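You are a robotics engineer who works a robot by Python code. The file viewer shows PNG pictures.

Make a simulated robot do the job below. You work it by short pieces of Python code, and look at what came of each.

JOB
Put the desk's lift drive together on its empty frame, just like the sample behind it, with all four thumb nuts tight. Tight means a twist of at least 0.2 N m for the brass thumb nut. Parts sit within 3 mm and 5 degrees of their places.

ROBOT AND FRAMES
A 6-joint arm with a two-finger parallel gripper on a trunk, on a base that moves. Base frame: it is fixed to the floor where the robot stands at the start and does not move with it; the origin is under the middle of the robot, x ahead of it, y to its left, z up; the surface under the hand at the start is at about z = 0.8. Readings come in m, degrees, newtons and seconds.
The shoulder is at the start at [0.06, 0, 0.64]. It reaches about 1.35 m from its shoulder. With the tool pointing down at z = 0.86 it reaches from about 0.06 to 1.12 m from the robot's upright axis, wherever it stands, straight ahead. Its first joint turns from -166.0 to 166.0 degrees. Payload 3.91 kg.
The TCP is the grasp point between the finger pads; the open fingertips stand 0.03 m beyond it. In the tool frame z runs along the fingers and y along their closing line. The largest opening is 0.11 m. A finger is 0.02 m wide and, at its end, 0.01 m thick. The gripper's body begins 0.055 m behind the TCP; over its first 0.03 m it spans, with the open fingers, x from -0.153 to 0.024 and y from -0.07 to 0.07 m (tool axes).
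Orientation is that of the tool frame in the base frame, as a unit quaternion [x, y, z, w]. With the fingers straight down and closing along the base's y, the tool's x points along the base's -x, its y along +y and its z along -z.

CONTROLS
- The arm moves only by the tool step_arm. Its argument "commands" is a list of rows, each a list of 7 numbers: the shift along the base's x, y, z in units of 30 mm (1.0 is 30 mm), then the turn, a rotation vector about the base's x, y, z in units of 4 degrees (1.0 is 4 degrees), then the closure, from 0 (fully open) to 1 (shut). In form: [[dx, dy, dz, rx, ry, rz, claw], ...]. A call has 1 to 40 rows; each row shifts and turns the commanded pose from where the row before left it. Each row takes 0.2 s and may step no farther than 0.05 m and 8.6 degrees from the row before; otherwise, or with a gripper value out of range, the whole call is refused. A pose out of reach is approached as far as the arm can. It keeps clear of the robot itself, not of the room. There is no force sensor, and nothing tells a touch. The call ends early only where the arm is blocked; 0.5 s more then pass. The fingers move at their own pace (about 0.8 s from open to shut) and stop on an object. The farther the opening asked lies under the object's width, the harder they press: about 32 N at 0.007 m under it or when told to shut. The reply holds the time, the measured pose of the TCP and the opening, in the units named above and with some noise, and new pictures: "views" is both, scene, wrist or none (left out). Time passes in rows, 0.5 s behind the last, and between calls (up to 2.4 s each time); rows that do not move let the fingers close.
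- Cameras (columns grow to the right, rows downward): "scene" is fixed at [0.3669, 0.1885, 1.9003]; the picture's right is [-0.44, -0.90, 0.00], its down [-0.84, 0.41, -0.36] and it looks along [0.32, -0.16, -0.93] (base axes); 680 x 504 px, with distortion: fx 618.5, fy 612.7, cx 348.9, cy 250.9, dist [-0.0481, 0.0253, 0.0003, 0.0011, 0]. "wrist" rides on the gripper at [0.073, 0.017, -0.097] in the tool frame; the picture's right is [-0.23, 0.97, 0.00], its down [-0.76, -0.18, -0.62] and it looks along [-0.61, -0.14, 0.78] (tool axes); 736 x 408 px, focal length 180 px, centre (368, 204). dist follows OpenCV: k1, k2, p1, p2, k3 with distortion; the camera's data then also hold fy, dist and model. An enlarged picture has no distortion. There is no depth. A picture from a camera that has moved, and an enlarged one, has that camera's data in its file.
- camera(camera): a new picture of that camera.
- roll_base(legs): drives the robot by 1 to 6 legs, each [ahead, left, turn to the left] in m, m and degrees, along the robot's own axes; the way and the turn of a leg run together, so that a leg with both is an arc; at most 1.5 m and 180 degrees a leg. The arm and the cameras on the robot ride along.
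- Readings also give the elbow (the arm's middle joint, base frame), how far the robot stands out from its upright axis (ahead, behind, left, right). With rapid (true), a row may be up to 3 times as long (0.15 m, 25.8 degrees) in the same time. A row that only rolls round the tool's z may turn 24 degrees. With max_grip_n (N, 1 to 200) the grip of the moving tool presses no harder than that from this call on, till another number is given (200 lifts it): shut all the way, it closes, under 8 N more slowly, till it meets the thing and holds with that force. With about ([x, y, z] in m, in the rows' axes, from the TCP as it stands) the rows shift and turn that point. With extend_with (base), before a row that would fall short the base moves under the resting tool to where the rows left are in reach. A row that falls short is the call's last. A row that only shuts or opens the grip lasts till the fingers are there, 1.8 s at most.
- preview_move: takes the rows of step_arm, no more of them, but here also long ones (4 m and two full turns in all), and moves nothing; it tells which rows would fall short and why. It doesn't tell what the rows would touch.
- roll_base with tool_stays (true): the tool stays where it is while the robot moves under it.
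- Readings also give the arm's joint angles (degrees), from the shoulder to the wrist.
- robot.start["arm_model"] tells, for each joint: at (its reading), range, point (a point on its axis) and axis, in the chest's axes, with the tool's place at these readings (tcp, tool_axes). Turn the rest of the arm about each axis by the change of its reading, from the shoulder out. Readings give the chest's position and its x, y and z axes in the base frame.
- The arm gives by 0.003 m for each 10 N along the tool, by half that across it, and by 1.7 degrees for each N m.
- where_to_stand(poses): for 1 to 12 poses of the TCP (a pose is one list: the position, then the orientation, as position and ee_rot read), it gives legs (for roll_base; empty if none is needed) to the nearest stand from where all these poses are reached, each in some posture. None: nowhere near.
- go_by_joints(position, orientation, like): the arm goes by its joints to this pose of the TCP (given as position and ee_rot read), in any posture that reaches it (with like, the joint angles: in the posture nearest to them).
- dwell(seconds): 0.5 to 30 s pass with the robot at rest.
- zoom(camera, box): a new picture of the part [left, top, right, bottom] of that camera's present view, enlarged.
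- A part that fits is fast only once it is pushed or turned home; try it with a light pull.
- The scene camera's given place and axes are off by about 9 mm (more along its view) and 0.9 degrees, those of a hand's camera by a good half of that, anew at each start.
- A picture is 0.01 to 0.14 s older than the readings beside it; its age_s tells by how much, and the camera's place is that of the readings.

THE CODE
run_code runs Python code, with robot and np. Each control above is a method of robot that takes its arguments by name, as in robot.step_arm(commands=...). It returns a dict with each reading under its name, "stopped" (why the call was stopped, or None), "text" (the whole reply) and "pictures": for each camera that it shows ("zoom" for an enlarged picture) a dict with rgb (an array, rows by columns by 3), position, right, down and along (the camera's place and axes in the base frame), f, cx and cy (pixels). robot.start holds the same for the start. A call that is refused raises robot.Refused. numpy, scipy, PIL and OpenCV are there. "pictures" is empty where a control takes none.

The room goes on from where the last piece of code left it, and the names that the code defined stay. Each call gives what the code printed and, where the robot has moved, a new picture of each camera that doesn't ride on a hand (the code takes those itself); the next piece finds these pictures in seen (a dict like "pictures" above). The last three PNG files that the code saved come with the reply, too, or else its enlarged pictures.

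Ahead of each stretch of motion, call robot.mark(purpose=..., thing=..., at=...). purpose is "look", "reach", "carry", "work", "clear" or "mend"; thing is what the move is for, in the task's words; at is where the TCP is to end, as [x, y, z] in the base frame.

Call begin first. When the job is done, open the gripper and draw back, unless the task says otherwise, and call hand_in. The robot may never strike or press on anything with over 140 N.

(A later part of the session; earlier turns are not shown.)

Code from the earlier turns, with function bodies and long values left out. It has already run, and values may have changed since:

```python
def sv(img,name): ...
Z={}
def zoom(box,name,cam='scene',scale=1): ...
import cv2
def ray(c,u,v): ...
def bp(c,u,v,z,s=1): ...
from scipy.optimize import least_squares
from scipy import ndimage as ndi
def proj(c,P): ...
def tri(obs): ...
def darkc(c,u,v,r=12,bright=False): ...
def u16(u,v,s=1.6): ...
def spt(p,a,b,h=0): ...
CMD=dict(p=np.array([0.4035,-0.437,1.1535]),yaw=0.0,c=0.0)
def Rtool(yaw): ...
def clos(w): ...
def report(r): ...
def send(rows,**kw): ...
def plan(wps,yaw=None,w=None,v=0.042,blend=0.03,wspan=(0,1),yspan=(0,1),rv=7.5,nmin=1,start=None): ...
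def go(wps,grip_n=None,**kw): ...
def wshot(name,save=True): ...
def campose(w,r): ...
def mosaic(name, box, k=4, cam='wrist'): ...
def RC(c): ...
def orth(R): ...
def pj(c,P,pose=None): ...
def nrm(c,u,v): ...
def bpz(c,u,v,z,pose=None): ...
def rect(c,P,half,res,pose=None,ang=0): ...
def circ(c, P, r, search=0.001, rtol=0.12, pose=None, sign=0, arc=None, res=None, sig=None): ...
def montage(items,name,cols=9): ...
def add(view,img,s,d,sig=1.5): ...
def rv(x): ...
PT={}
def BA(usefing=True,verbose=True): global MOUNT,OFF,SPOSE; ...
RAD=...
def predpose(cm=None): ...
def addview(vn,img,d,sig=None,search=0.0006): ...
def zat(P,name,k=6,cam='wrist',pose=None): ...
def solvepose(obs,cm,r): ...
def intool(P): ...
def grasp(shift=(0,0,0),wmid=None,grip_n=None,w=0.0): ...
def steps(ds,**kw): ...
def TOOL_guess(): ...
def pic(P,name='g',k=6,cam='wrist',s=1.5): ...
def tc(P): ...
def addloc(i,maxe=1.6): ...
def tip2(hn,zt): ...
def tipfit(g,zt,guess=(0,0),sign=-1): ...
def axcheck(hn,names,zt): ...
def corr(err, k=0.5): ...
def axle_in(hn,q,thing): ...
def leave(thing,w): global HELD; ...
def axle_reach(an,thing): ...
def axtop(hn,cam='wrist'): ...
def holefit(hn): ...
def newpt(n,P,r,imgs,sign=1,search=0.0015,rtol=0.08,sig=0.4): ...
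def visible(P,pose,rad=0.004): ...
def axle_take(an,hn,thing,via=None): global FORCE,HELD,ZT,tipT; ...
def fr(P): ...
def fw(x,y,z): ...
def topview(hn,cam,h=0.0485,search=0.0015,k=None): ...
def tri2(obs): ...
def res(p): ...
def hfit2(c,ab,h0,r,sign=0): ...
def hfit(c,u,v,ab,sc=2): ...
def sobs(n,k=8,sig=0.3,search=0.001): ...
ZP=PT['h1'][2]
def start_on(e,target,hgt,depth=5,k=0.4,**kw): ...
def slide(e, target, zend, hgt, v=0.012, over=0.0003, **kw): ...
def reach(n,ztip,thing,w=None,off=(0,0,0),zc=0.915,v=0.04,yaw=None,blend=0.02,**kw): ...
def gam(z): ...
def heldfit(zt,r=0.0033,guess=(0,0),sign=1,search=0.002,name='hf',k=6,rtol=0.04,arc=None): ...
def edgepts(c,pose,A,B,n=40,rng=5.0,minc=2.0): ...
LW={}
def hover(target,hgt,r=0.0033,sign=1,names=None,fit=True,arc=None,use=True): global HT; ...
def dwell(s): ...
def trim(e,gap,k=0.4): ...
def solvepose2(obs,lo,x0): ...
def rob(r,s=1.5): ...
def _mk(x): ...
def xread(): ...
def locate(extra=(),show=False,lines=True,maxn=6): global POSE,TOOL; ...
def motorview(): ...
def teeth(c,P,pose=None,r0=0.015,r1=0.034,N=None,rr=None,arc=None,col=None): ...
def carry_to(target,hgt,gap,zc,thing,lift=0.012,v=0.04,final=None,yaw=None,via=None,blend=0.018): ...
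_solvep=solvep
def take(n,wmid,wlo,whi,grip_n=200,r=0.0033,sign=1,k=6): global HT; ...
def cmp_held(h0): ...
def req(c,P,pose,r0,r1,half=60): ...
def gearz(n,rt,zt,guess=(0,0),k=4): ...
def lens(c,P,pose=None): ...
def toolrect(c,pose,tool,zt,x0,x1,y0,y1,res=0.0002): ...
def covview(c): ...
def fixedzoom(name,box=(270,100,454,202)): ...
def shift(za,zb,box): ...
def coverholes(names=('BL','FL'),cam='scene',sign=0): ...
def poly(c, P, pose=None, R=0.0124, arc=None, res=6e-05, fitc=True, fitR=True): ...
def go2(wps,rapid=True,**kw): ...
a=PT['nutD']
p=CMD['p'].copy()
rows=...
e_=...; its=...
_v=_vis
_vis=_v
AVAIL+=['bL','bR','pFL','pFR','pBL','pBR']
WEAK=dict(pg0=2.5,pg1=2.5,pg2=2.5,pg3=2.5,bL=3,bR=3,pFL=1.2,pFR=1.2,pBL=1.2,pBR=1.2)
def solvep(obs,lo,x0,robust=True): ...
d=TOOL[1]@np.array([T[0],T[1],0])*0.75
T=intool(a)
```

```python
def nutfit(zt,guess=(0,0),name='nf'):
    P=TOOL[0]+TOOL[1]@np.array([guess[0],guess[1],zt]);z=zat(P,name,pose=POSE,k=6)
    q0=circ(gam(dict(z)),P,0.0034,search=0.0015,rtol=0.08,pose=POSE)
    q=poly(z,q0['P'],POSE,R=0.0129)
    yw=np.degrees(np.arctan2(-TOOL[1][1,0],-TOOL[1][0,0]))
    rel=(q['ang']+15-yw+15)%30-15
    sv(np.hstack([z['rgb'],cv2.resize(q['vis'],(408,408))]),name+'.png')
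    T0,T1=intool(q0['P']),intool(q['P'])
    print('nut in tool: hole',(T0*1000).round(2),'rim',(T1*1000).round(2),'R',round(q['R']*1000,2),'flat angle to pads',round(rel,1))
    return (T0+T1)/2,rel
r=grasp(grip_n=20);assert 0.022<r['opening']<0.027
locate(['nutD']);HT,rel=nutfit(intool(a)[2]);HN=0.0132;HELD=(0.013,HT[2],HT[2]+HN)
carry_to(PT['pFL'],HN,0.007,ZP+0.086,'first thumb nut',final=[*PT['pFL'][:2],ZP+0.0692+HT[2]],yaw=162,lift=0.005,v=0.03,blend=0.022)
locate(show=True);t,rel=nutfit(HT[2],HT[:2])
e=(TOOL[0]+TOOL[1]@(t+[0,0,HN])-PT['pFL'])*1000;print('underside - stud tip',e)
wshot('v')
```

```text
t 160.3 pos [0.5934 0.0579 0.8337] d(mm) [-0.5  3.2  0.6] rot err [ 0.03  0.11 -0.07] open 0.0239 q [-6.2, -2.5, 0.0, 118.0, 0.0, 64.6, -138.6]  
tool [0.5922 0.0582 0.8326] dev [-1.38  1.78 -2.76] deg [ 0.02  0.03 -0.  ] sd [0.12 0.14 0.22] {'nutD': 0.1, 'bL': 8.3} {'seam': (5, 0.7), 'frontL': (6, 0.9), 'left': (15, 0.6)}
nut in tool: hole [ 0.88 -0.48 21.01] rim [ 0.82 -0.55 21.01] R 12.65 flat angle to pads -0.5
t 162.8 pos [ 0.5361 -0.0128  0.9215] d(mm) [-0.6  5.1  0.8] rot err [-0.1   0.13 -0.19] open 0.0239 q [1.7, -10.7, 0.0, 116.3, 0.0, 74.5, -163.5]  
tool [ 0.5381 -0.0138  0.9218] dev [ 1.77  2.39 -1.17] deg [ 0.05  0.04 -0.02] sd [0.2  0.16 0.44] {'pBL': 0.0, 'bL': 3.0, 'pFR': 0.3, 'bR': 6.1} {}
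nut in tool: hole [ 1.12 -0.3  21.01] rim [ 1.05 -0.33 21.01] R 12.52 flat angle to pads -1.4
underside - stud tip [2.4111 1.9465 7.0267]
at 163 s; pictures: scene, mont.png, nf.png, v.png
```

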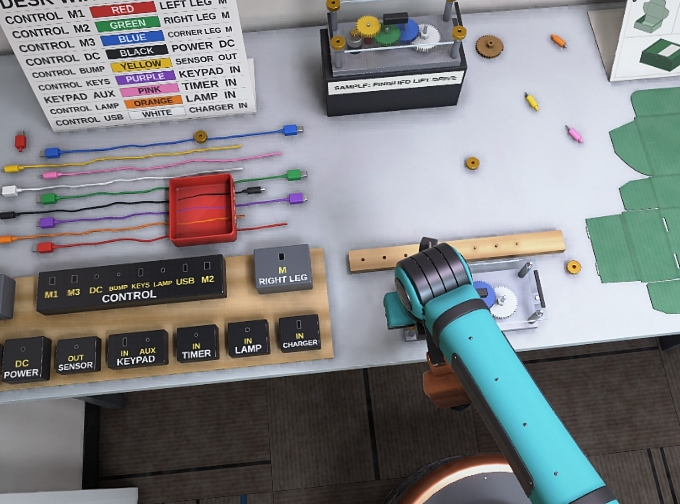

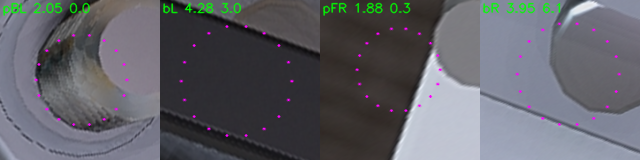

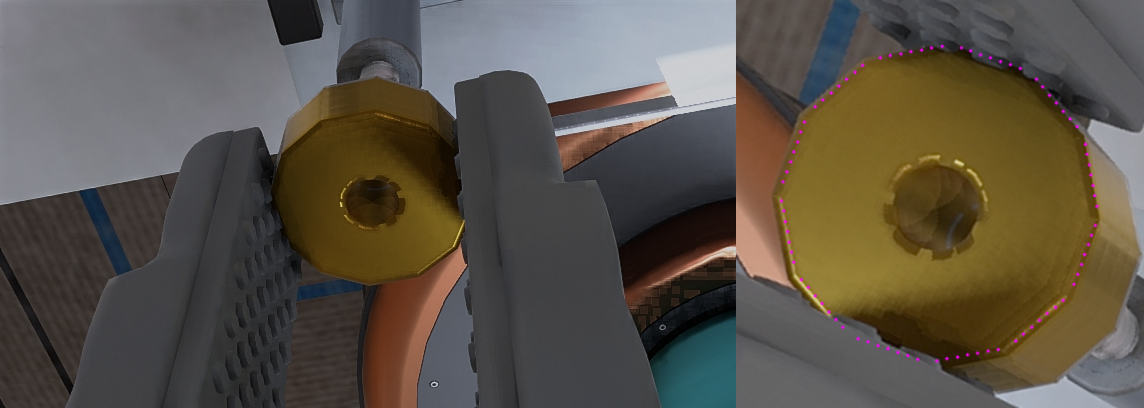

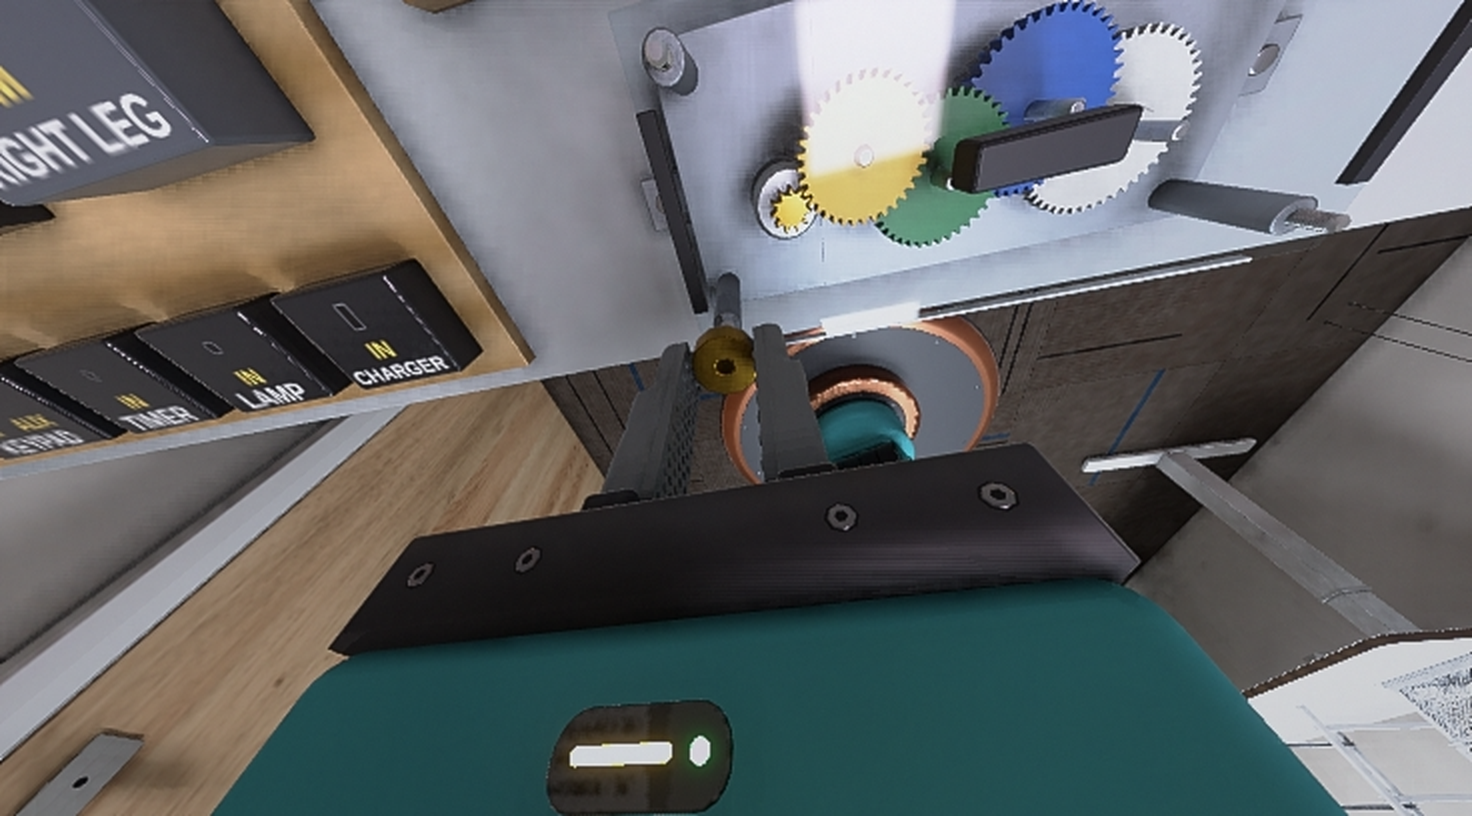

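```python
its=[]
for n,img in [('pFL','fl'),('pBL','fl'),('pBR','f2'),('pFR','f2'),('pBL','m3'),('pFL','m2')]:
    o=[]
    for zs in (0.0515,0.0525):
        P=PT[n].copy();P[2]=ZP+zs;q=circ(Z[img],P,0.007,search=0.0006,rtol=0.1,res=0.00006);o.append(((q['P']-P)[:2]*1000).round(2))
    print(n,img,o,round(q['r']*1000,2));its.append((n,q['vis']))
    t=Z[img]['pose'][0];dv=t-P;a_=np.degrees(np.arctan2(dv[1],dv[0]));P[2]=ZP
    q=circ(Z[img],P,0.007,search=0.0002,rtol=0.1,res=0.00006,arc=(a_-85,a_+85));print('   foot',((q['P']-P)[:2]*1000).round(2),round(q['r']*1000,2));its.append((n,q['vis']))
montage(its,'mont.png',cols=6)
```

```text
pFL fl [array([ 0.19, -0.25]), array([-0.01,  0.02])] 6.39
   foot [ 0.08 -0.08] 6.42
pBL fl [array([ 0.28, -0.21]), array([0.03, 0.03])] 6.34
   foot [ 0.04 -0.11] 6.4
pBR f2 [array([ 0.06, -0.44]), array([-0.1 ,  0.02])] 6.39
   foot [-0.01 -0.07] 6.4
pFR f2 [array([ 0.08, -0.53]), array([-0.03, -0.14])] 6.33
   foot [ 0.05 -0.15] 6.43
pBL m3 [array([-0.37,  0.04]), array([ 0.23, -0.03])] 6.4
   foot [-0.03 -0.04] 6.45
pFL m2 [array([-0.19,  0.06]), array([ 0.14, -0.06])] 6.4
   foot [ 0.03 -0.06] 6.41
at 163 s; pictures: mont.png
```

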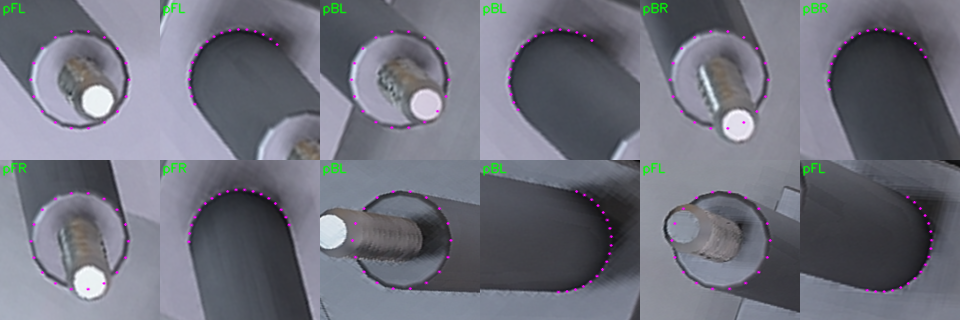

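```python
NUTON=set()
def model(cam):
    M=[]
    def line(A,B,n):
        for t in np.linspace(0.02,0.98,n): M.append((A+(B-A)*t,(B-A)/np.linalg.norm(B-A)))
    def ring(C,r,a0,a1,n):
        for a in np.radians(np.linspace(a0,a1,n,endpoint=False)): M.append((C+r*np.array([np.cos(a),np.sin(a),0]),np.array([-np.sin(a),np.cos(a),0])))
    for k,(A,B) in LW.items(): line(A,B,dict(front=20,back=20,rackB=24,frontL=8,backL=8).get(k,14))
    for n in ['pFL','pFR','pBL','pBR']:
        C=PT[n].copy();C[2]=ZP;dv=(cam-C)[:2];d=np.linalg.norm(dv);a=np.degrees(np.arctan2(dv[1],dv[0]))
        if d>0.02:
            b=np.degrees(np.arccos(0.00642/d))
            for s in (1,-1):
                u=np.radians(a+s*b);o=0.00642*np.array([np.cos(u),np.sin(u),0]);line(C+o+[0,0,0.002],C+o+[0,0,0.050 if n not in NUTON else 0.03],12)
            ring(C,0.00642,a-70,a+70,12)
        if n not in NUTON:
            ring(C+[0,0,0.0524],0.0064,a-100,a+100,12);ring(PT[n],0.002,0,360,10)
    for n in ['r1','r2','r3','r4']+[k for k in ['nutB','nutC'] if k in AVAIL]: ring(PT[n],RAD[n],0,360,12)
    return np.array([m[0] for m in M]),np.array([m[1] for m in M])
def track(show=True,box=(150,0,736,270),k=3,rng=3.0):
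    global POSE,TOOL
    c=mosaic('tm',list(box),k=k);x=np.r_[xread(),0,0,0];pose,tool=_mk(x);H,W=c['rgb'].shape[:2]
    P,D=model(pose[0]);ok=((P-pose[0])@pose[1][:,2]>0.03);P,D=P[ok],D[ok];uv=pj(c,P,pose)
    ok=(uv[:,0]>15)&(uv[:,0]<W-15)&(uv[:,1]>8)&(uv[:,1]<H-15)&np.array([_vis(p,pose,0.002) for p in P]);P,D=P[ok],D[ok]
    img=255*(c['rgb']/255.)**0.7
    def grads(s):
        g=ndi.gaussian_filter(img,(s,s,0));return np.gradient(g,axis=(0,1))
    def normals(ps):
        uv=pj(c,P,ps);d=pj(c,P+D*1e-4,ps)-uv;d/=np.linalg.norm(d,axis=1)[:,None];return uv,np.stack([-d[:,1],d[:,0]],1)
    gy,gx=grads(1.2);uv,nn=normals(pose)
    def E(uv):
        i=np.clip(np.round(uv[...,1]).astype(int),0,H-1);j=np.clip(np.round(uv[...,0]).astype(int),0,W-1)
        return np.sqrt(np.linalg.norm(gx[i,j]*nn[:,0,None]+gy[i,j]*nn[:,1,None],axis=-1)).mean(-1)
    g=np.arange(-rng,rng+.01,0.4)*0.001;best=None
    for dz in g:
        for dy in g:
            U=np.array([pj(c,P-np.array([dx,dy,dz]),pose) for dx in g]);s=E(U);i=s.argmax()
            if best is None or s[i]>best[0]: best=(s[i],np.array([g[i],dy,dz]))
    x[:3]+=best[1];pose,tool=_mk(x);gy,gx=grads(0.7);xr=xread()
    for rg in (4,2.5,1.5):
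        uv,nn=normals(pose);s=np.arange(-rg,rg+.01,0.2);Q=uv[:,None]+s[None,:,None]*nn[:,None]
        e=np.sqrt(sum((ndi.map_coordinates(gx[...,k_],[Q[...,1],Q[...,0]],order=1)*nn[:,:1]+ndi.map_coordinates(gy[...,k_],[Q[...,1],Q[...,0]],order=1)*nn[:,1:])**2 for k_ in range(3)))
        i=e.argmax(1);m=(i>0)&(i<len(s)-1)&(e.max(1)>2.5);T_=uv+s[i][:,None]*nn
        def res(y):
            x_=y-1;ps,_=_mk(x_*.001);return np.r_[rob(((pj(c,P[m],ps)-T_[m])*nn[m]).sum(1)/0.45,1.5)*0.7,(x_[:3]*.001-xr)/0.0015,x_[3:]/np.array([3,3,5])]
        o=least_squares(res,x*1000+1);x=(o.x-1)*.001;pose,tool=_mk(x)
    sd=np.sqrt(np.diag(np.linalg.inv(o.jac.T@o.jac)));r_=((pj(c,P[m],pose)-T_[m])*nn[m]).sum(1)
    POSE,TOOL=pose,tool;c['pose']=pose
    print('track',tool[0],'dev',(x[:3]*1000).round(2),'deg',np.degrees(x[3:]).round(3),'sd',sd[:3].round(2),np.degrees(sd[5]*.001).round(3),'pts',m.sum(),'/',len(P),'med',np.median(np.abs(r_)).round(2))
    if show:
        v=img.astype(np.uint8).copy()
        for u,k_ in zip(pj(c,P,pose),m): cv2.circle(v,(int(round(u[0]*8)),int(round(u[1]*8))),11,(255,0,255) if k_ else (0,255,255),-1,cv2.LINE_AA,3)
        sv(v[:,:1600],'track.png')
    return x
x=track()
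t,rel=nutfit(HT[2],HT[:2]);HT=t
e=(TOOL[0]+TOOL[1]@(t+[0,0,HN])-PT['pFL'])*1000;print('underside - stud tip',e)
```

```text
track [ 0.5356 -0.0147  0.9213] dev [-0.72  1.42 -1.71] deg [-0.117  0.237 -0.201] sd [0.08 0.06 0.12] 0.009 pts 192 / 222 med 0.29
nut in tool: hole [ 1.13 -0.3  21.01] rim [ 1.04 -0.33 21.01] R 12.53 flat angle to pads -1.5
underside - stud tip [-0.1989  0.8757  6.4823]
at 163 s; pictures: track.png, nf.png
```

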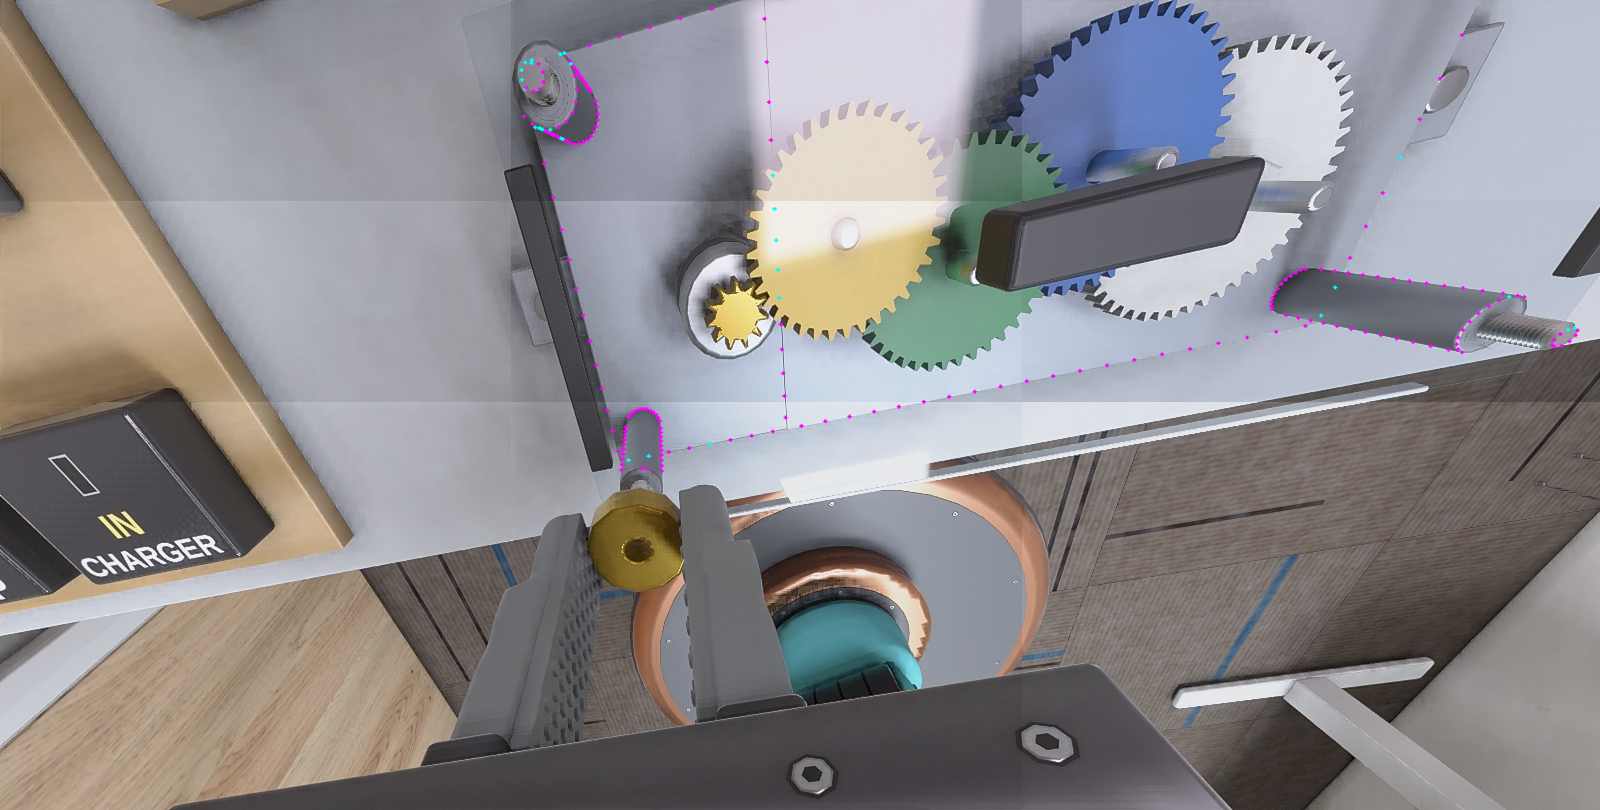

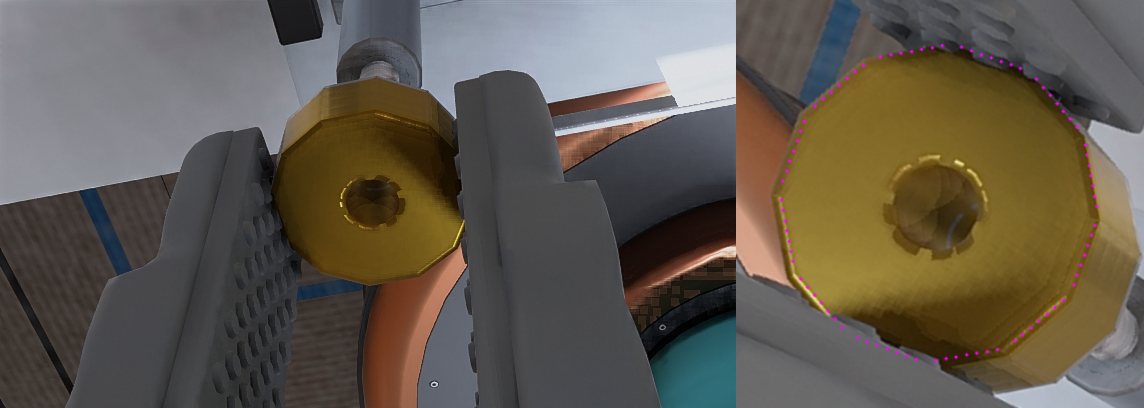

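```python
def nutstate(stud,show=False):
    global HT
    x=track(show=show);t,rel=nutfit(HT[2],HT[:2])
    e=(TOOL[0]+TOOL[1]@(t+[0,0,HN])-PT[stud])*1000;print('underside - stud tip',e.round(2),'(seat at -9.8)');return e,t,rel,x
DEV0=np.array([-0.7,0.6])
c=corr(e,0.5)
steps([(c[0],c[1],-2.5),(0,0,-2.5),(0,0,-1.8),(0,0,-1.6),(0,0,-1.6)])
e,t,rel,x=nutstate('pFL')
```

```text
t 164.3 pos [ 0.537  -0.0157  0.9116] d(mm) [0.1 2.7 0.9] rot err [-0.21  0.15 -0.19] open 0.0233 q [1.6, -10.5, 0.0, 117.2, -0.1, 73.4, -163.4]  
track [ 0.5361 -0.0148  0.9119] dev [-0.45  1.81 -1.1 ] deg [-0.201  0.147 -0.216] sd [0.07 0.05 0.12] 0.008 pts 184 / 210 med 0.3
nut in tool: hole [ 0.99  0.08 21.01] rim [ 1.02  0.06 21.01] R 12.86 flat angle to pads -9.6
underside - stud tip [ 0.11  0.41 -2.91] (seat at -9.8)
at 164 s; pictures: scene, nf.png
```

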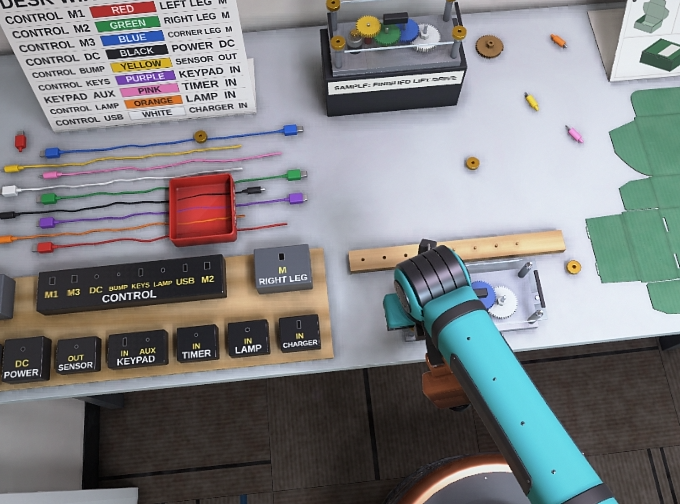

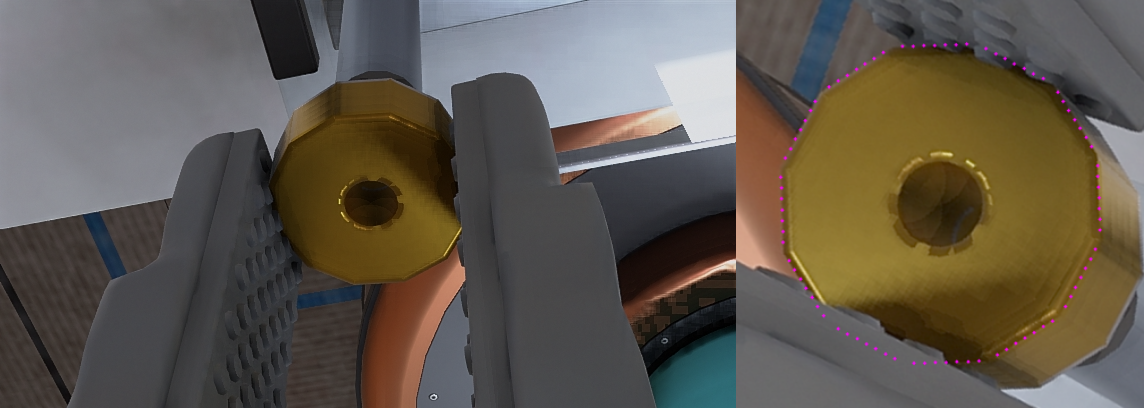

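```python
def twist(deg,dz,rate=16,lat=(0,0),ecc=None,grip_n=None,slow_end=False):
    # clockwise by deg about the nut's axis, with a feed dz (mm) and a small sideways trim (mm)
    ecc=np.array([HT[0]*0.8,HT[1]*0.5,0]) if ecc is None else np.array(ecc)
    n=max(2,int(np.ceil(abs(deg)/rate+0.9)));w=np.ones(n);w[0]=0.55;w[-1]=0.55
    f=np.r_[0,np.cumsum(w)]/w.sum();y0=CMD['yaw'];rows=[]
    off=lambda y:-Rtool(y)@ecc
    for i in range(n):
        d=off(y0-deg*f[i+1])-off(y0-deg*f[i]);d[2]=dz/1000*(f[i+1]-f[i])
        if i<2: d[:2]+=np.array(lat)/2000
        rows.append([*(d/0.03),0,0,-deg*(f[i+1]-f[i])/4,CMD['c']])
    kw={} if grip_n is None else dict(max_grip_n=grip_n)
    return send(rows,rapid=bool(abs(deg)*np.diff(f).max()>8.4),**kw)
robot.mark(purpose='work',thing='first thumb nut',at=[float(PT['pFL'][0]),float(PT['pFL'][1]),float(ZP+0.0692+HT[2])])
HT=t
twist(90,-1.5)
e,t,rel,x=nutstate('pFL',show=True)
```

```text
t 166.2 pos [ 0.5384 -0.0147  0.9096] d(mm) [0.4 3.2 0.4] rot err [-0.29  0.21 -0.39] open 0.0233 q [1.6, -10.4, 0.0, 117.3, -0.3, 73.2, -73.1]  
track [ 0.5372 -0.0145  0.9095] dev [-0.38  1.64 -1.94] deg [-0.334  0.267  0.019] sd [0.09 0.1  0.14] 0.03 pts 165 / 198 med 0.28
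nut in tool: hole [ 1.55  0.12 21.01] rim [ 1.43  0.14 21.01] R 12.71 flat angle to pads -8.7
underside - stud tip [-0.37 -0.36 -5.23] (seat at -9.8)
at 166 s; pictures: scene, track.png, nf.png
```

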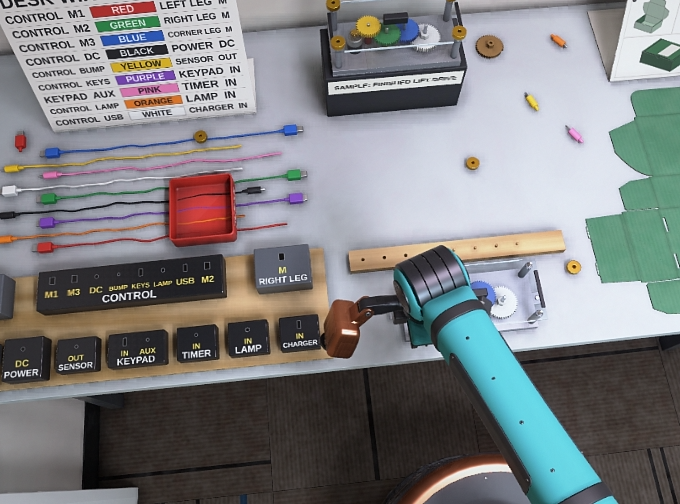

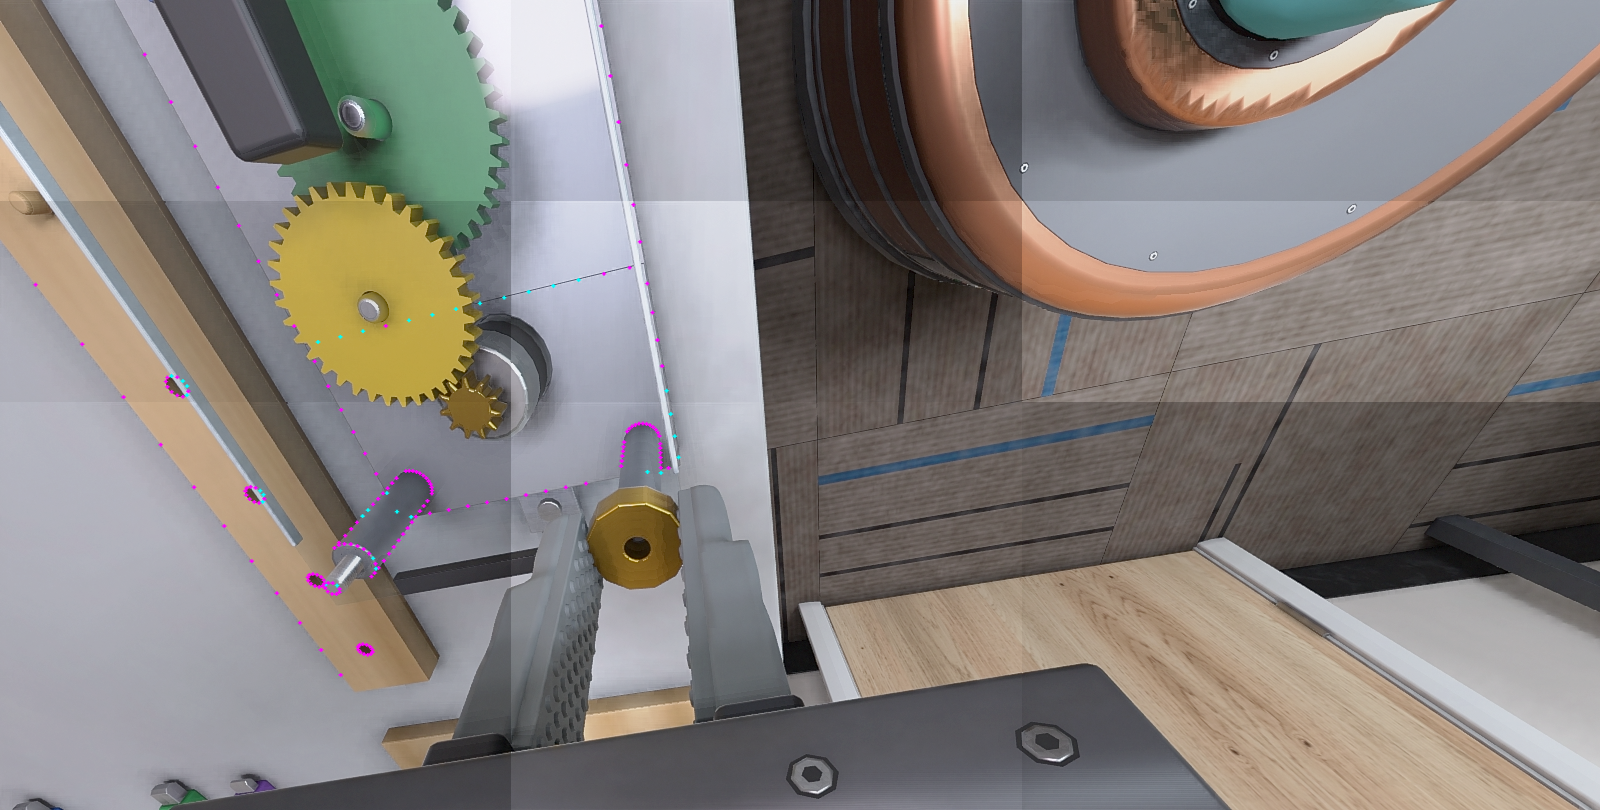

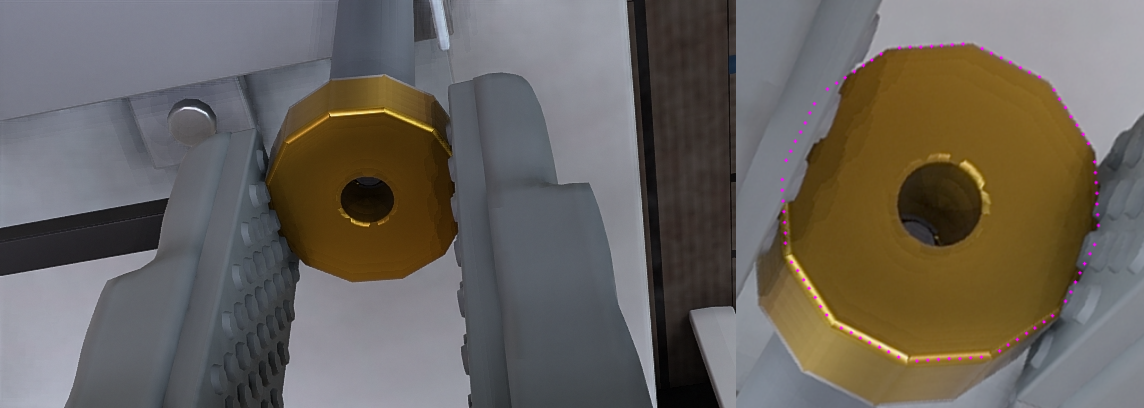

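```python
NS=[]
def nutstate(stud,show=False,zt=None):
    x=track(show=show)
    zt=zt or HT[2];S0=intool(PT[stud]);t,rel=nutfit(zt,(S0[0],S0[1]))
    P=TOOL[0]+TOOL[1]@t;d=P-POSE[0];w=(PT[stud]-POSE[0])[:2];s=w@d[:2]/(d[:2]@d[:2]);Q=POSE[0]+s*d
    top=(Q[2]-ZP)*1000;yw=np.degrees(np.arctan2(-TOOL[1][1,0],-TOOL[1][0,0]))
    print(f'yaw {CMD["yaw"]:.1f} nut top {top:.2f} (seat 69.2) side miss {np.linalg.norm((Q-PT[stud])[:2])*1000:.2f}; in tool',(intool(Q)*1000).round(2),'nut angle mod 30',round((yw+rel)%30,1),'yaw lag',round(np.degrees(x[5]),3),'q7+q1+yaw',round(CMD['r']['joint angles'][6]+CMD['r']['joint angles'][0]+CMD['yaw'],2))
    NS.append(dict(stud=stud,yaw=CMD['yaw'],top=top,rel=rel,x=x,T=intool(Q)));return NS[-1]
s0=nutstate('pFL')
twist(90,-0.8)
s1=nutstate('pFL')
```

```text
track [ 0.5372 -0.0145  0.9095] dev [-0.39  1.64 -1.94] deg [-0.332  0.267  0.021] sd [0.09 0.1  0.14] 0.03 pts 166 / 198 med 0.3
nut in tool: hole [ 1.55  0.13 21.01] rim [ 1.43  0.13 21.01] R 12.71 flat angle to pads -7.9
yaw 72.0 nut top 73.43 (seat 69.2) side miss 0.09; in tool [ 1.09  0.01 21.69] nut angle mod 30 4.1 yaw lag 0.021 q7+q1+yaw 0.5
t 168.1 pos [ 0.5368 -0.0156  0.9104] d(mm) [-1.6  3.3  2. ] rot err [-0.11  0.02 -0.19] open 0.0233 q [1.8, -10.3, 0.0, 117.2, -0.1, 73.1, 16.4]  
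track [ 0.5377 -0.0159  0.9094] dev [-0.35  1.28 -1.29] deg [ 0.041  0.083 -0.118] sd [0.14 0.08 0.27] 0.026 pts 148 / 185 med 0.21
nut in tool: hole [ 1.58  0.11 21.01] rim [ 1.59  0.11 21.01] R 12.88 flat angle to pads -8.8
yaw -18.0 nut top 72.72 (seat 69.2) side miss 0.01; in tool [ 0.86 -0.11 22.24] nut angle mod 30 3.1 yaw lag -0.118 q7+q1+yaw 0.2
at 168 s; pictures: scene, nf.png
```

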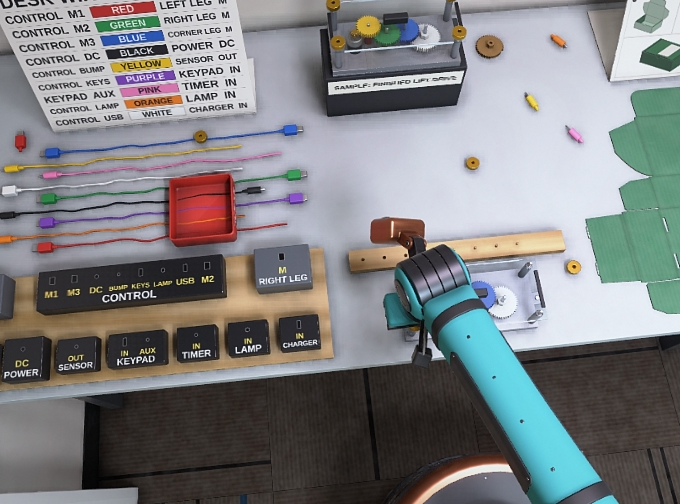

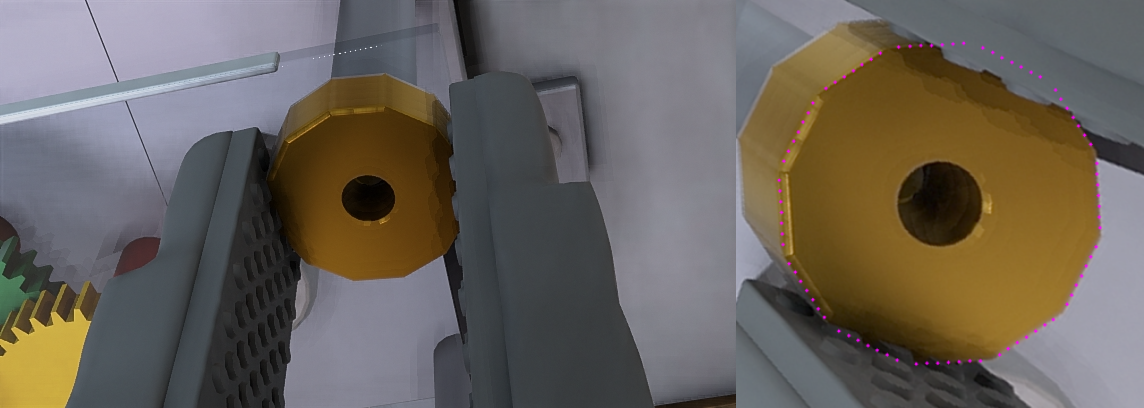

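```python
HT=np.array([0.00095,0,0.022])
twist(150,-1.0,rate=20)
s2=nutstate('pFL')
```

```text
t 170.3 pos [ 0.5372 -0.0152  0.9083] d(mm) [0.2 3.7 0.9] rot err [-0.23 -0.02 -0.29] open 0.0233 q [1.7, -10.5, 0.0, 117.4, -0.2, 73.0, 166.7]  
track [ 0.5359 -0.0158  0.909 ] dev [-0.63  1.31 -0.66] deg [-0.28  -0.026 -0.096] sd [0.04 0.04 0.11] 0.01 pts 215 / 266 med 0.29
nut in tool: hole [ 0.95 -0.03 22.  ] rim [ 0.96 -0.04 22.  ] R 12.98 flat angle to pads -8.5
yaw -168.0 nut top 72.48 (seat 69.2) side miss 0.05; in tool [ 0.89 -0.05 22.11] nut angle mod 30 3.4 yaw lag -0.096 q7+q1+yaw 0.4
at 170 s; pictures: scene, nf.png
```

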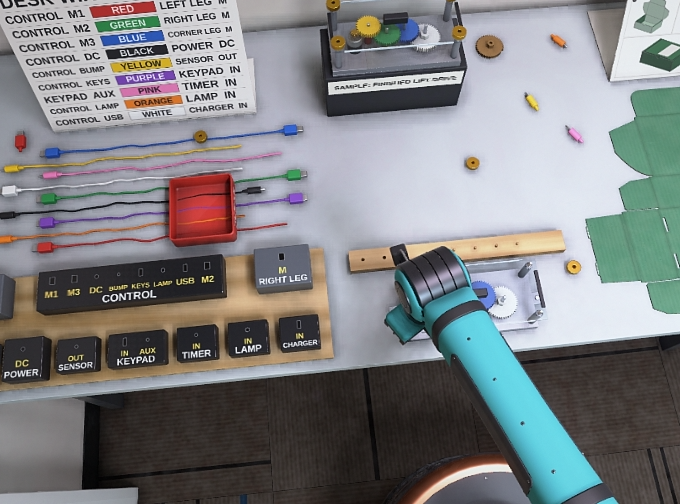

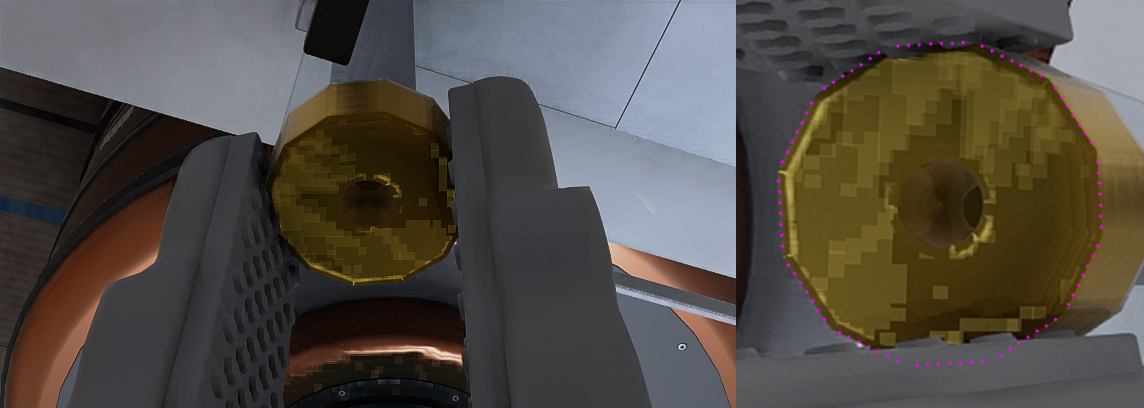

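```python
import inspect
s=nutstate('pFL',show=True)
print({k:np.round(v,4) for k,v in PT.items() if k.startswith('nut') or k in('pFL','pFR','pBL','pBR')})
```

```text
track [ 0.5359 -0.0158  0.909 ] dev [-0.62  1.32 -0.71] deg [-0.294 -0.021 -0.095] sd [0.04 0.04 0.11] 0.01 pts 214 / 266 med 0.26
nut in tool: hole [ 0.94 -0.03 22.  ] rim [ 0.95 -0.04 22.  ] R 12.98 flat angle to pads -8.5
yaw -168.0 nut top 72.43 (seat 69.2) side miss 0.06; in tool [ 0.88 -0.05 22.1 ] nut angle mod 30 3.4 yaw lag -0.095 q7+q1+yaw 0.4
{'nutA': array([1.0861, 0.1744, 0.8116]), 'nutB': array([ 0.79  , -0.2892,  0.8117]), 'nutC': array([ 0.5154, -0.3481,  0.8116]), 'nutD': array([0.5927, 0.0578, 0.8116]), 'pBL': array([ 0.6196, -0.046 ,  0.8806]), 'pBR': array([ 0.5453, -0.2493,  0.8806]), 'pFL': array([ 0.5368, -0.0157,  0.8806]), 'pFR': array([ 0.4624, -0.2189,  0.8806])}
at 170 s; pictures: track.png, nf.png
```

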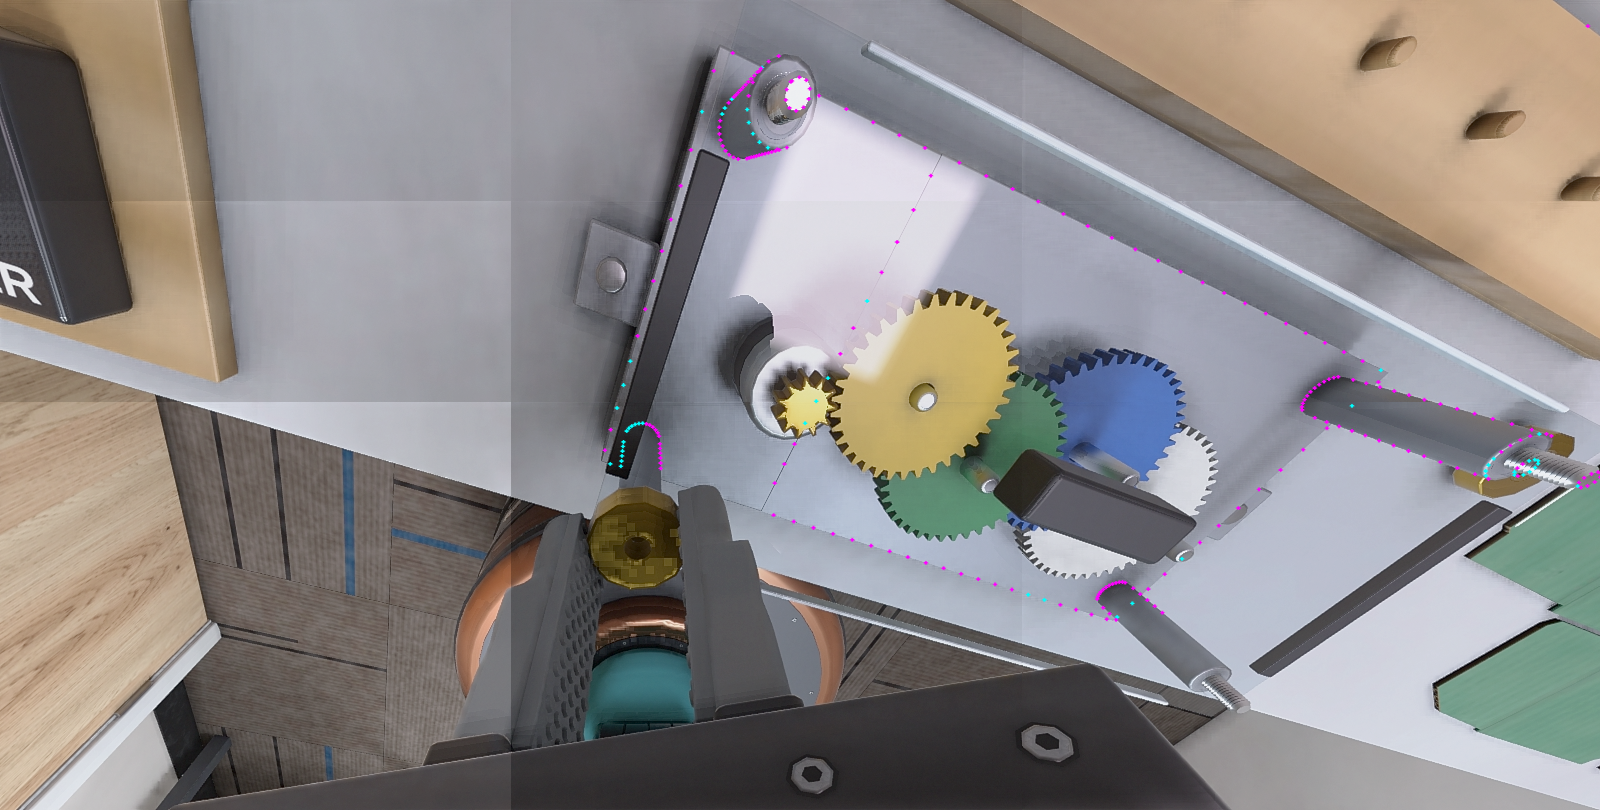

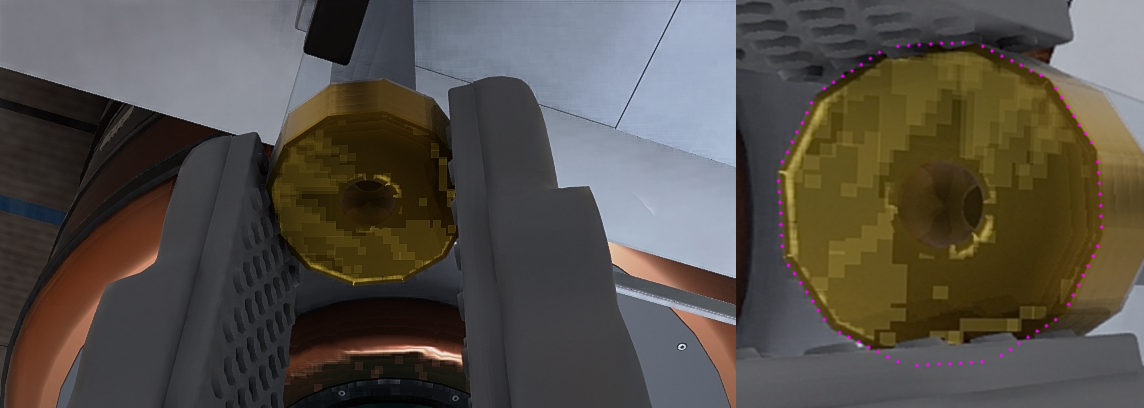

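```python
print([(n['yaw'],round(n['top'],2),(n['x'][:3]*1000).round(2),n['T'].round(4)) for n in NS])
def windback(deg,shift=(0,0,0),w=0.036):
    # open, then roll back; a small centring shift (mm) rides on the first rolling row
    c=clos(w);rows=[[0,0,0,0,0,0,c]]
    s=np.array(shift,float)/30
    rows.append([*s,0,0,2.0,c]);rest=deg-8
    n=int(np.ceil(rest/23.9+0.45));wt=np.ones(n);wt[-1]=0.55
    rows+=[[0,0,0,0,0,rest*k/wt.sum()/4,c] for k in wt]
    return send(rows)
e=(PT['pFL']-TOOL[0])*1000;print(e)
robot.mark(purpose='work',thing='thumb nut',at=[float(PT['pFL'][0]),float(PT['pFL'][1]),float(TOOL[0][2])])
HELD=None
windback(330,shift=(e[0],e[1],0.3))
NUTON.add('pFL')
s=nutstate('pFL',show=True)
```

```text
[(np.float64(72.00000000000001), np.float64(73.43), array([-0.39,  1.64, -1.94]), array([0.0011, 0.    , 0.0217])), (np.float64(-17.99999999999997), np.float64(72.72), array([-0.35,  1.28, -1.29]), array([ 0.0009, -0.0001,  0.0222])), (np.float64(-168.0), np.float64(72.48), array([-0.63,  1.31, -0.66]), array([ 0.0009, -0.0001,  0.0221])), (np.float64(-168.0), np.float64(72.43), array([-0.62,  1.32, -0.71]), array([ 0.0009, -0.0001,  0.0221]))]
[  0.8579   0.0612 -28.3987]
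t 174.3 pos [ 0.5374 -0.0143  0.9089] d(mm) [-0.4  4.5  1.2] rot err [ 0.1  -0.13  0.05] open 0.0365 q [1.7, -10.4, 0.0, 117.5, 0.1, 72.7, -163.9]  
track [ 0.5368 -0.0153  0.9084] dev [-0.63  1.79 -1.61] deg [ 0.065 -0.186  0.005] sd [0.07 0.05 0.12] 0.008 pts 201 / 223 med 0.29
nut in tool: hole [-0.21  0.48 22.  ] rim [-0.19  0.46 22.  ] R 13.06 flat angle to pads -8.8
yaw 162.0 nut top 72.40 (seat 69.2) side miss 0.07; in tool [ 0.08  0.55 21.53] nut angle mod 30 3.2 yaw lag 0.005 q7+q1+yaw -0.2
at 174 s; pictures: scene, track.png, nf.png
```

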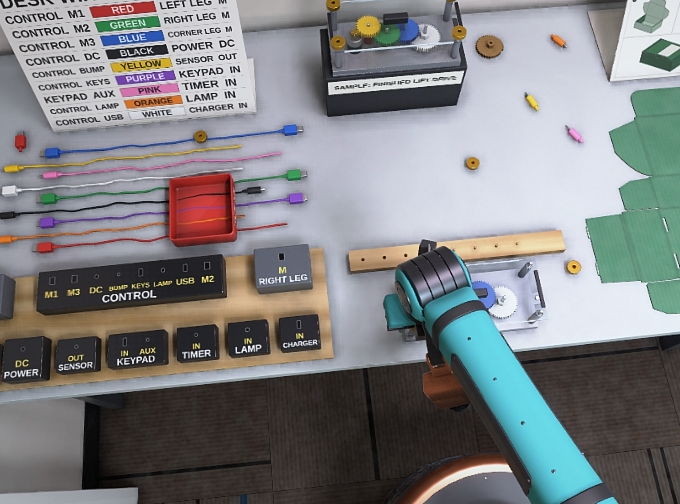

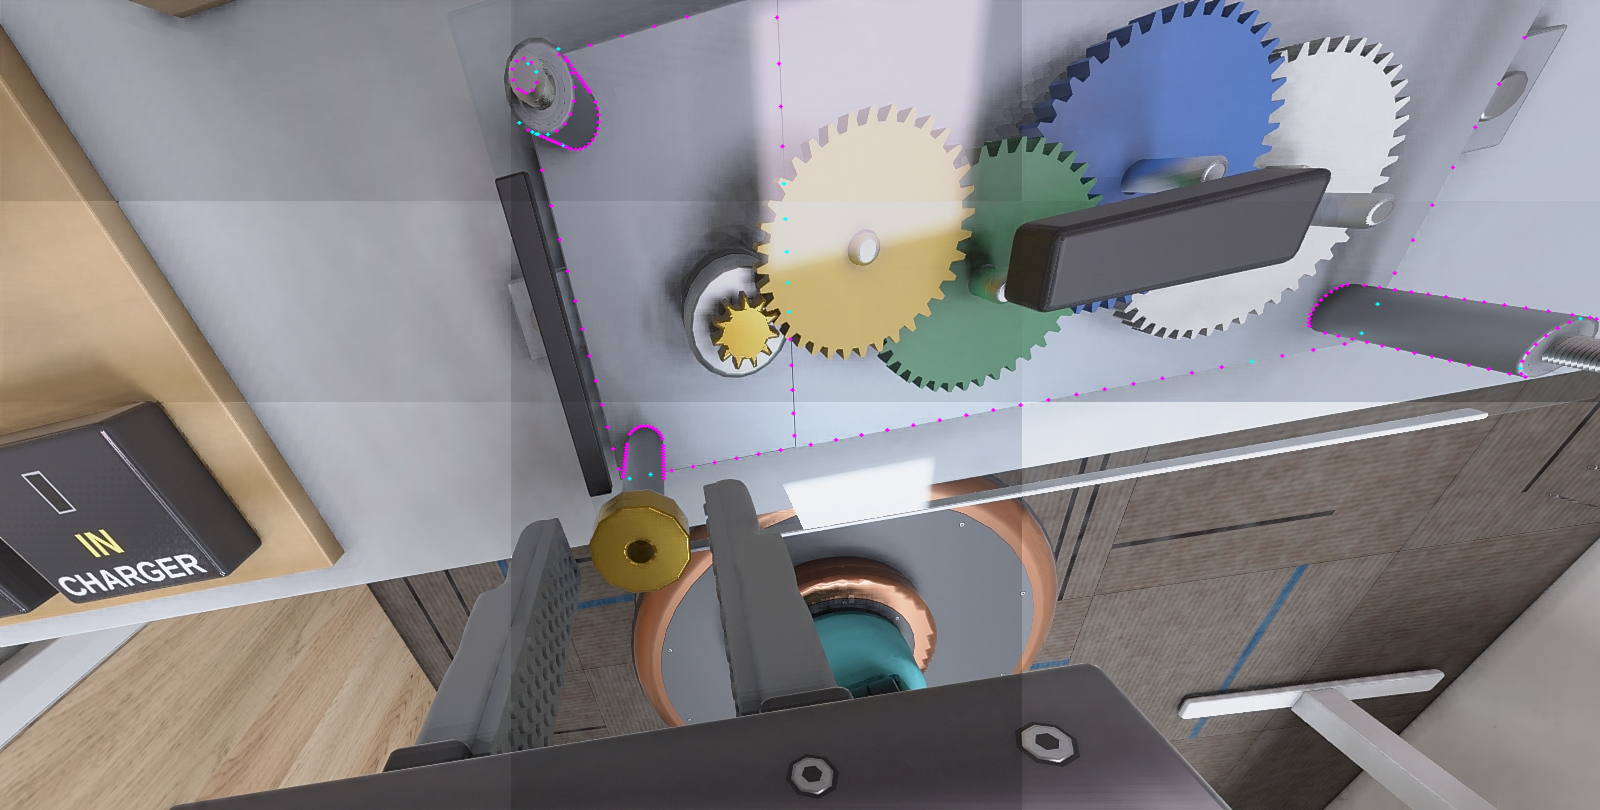

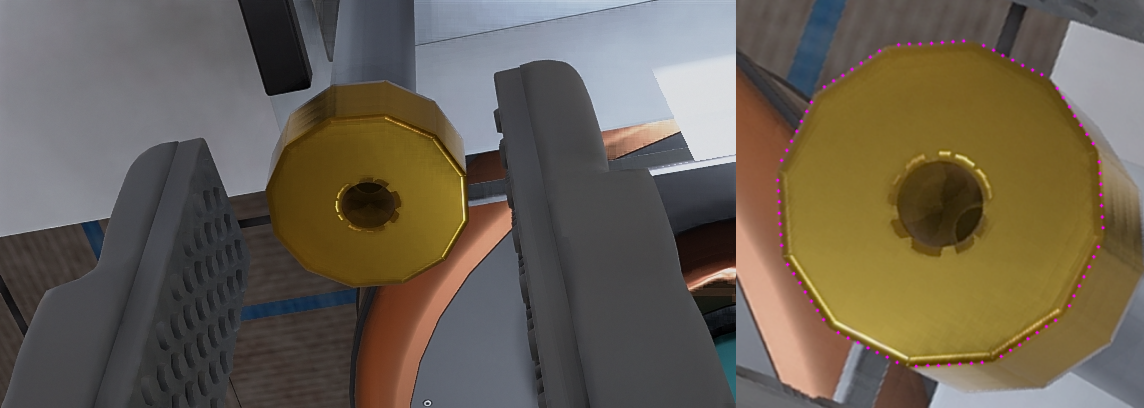

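```python
e=(PT['pFL']-TOOL[0])*1000;print(e)
HT=np.array([0.0001,0,0.0215])
rows=[[e[0]/30*0.7,e[1]/30*0.7,0,0,0,0,clos(0.029)],[0,0,0,0,0,0,1.0]]
send(rows,max_grip_n=20)
twist(330,-1.1,rate=22,ecc=(0,0,0))
HELD=(0.013,0.021,0.0342)
s=nutstate('pFL',show=False)
```

```text
[  0.0134  -0.4703 -27.7969]
t 175.0 pos [ 0.5378 -0.0161  0.9076] d(mm) [-0.   3.  -0.1] rot err [0.15 0.21 0.05] open 0.0249 q [1.8, -10.3, 0.0, 117.4, 0.0, 73.0, -164.0]  
t 178.8 pos [ 0.5377 -0.014   0.9075] d(mm) [-0.1  5.1  0.9] rot err [-0.24  0.09 -0.07] open 0.0236 q [1.6, -10.3, 0.0, 117.4, -0.3, 72.8, 166.6]  
track [ 0.5378 -0.0154  0.9072] dev [ 0.37  1.96 -1.69] deg [-0.338  0.005 -0.151] sd [0.04 0.03 0.11] 0.009 pts 228 / 272 med 0.27
nut in tool: hole [-1.21 -0.1  21.5 ] rim [-1.28 -0.13 21.5 ] R 12.28 flat angle to pads 7.2
yaw -168.0 nut top 71.63 (seat 69.2) side miss 0.01; in tool [-1.01 -0.04 21.12] nut angle mod 30 19.0 yaw lag -0.151 q7+q1+yaw 0.2
at 179 s; pictures: scene, nf.png
```

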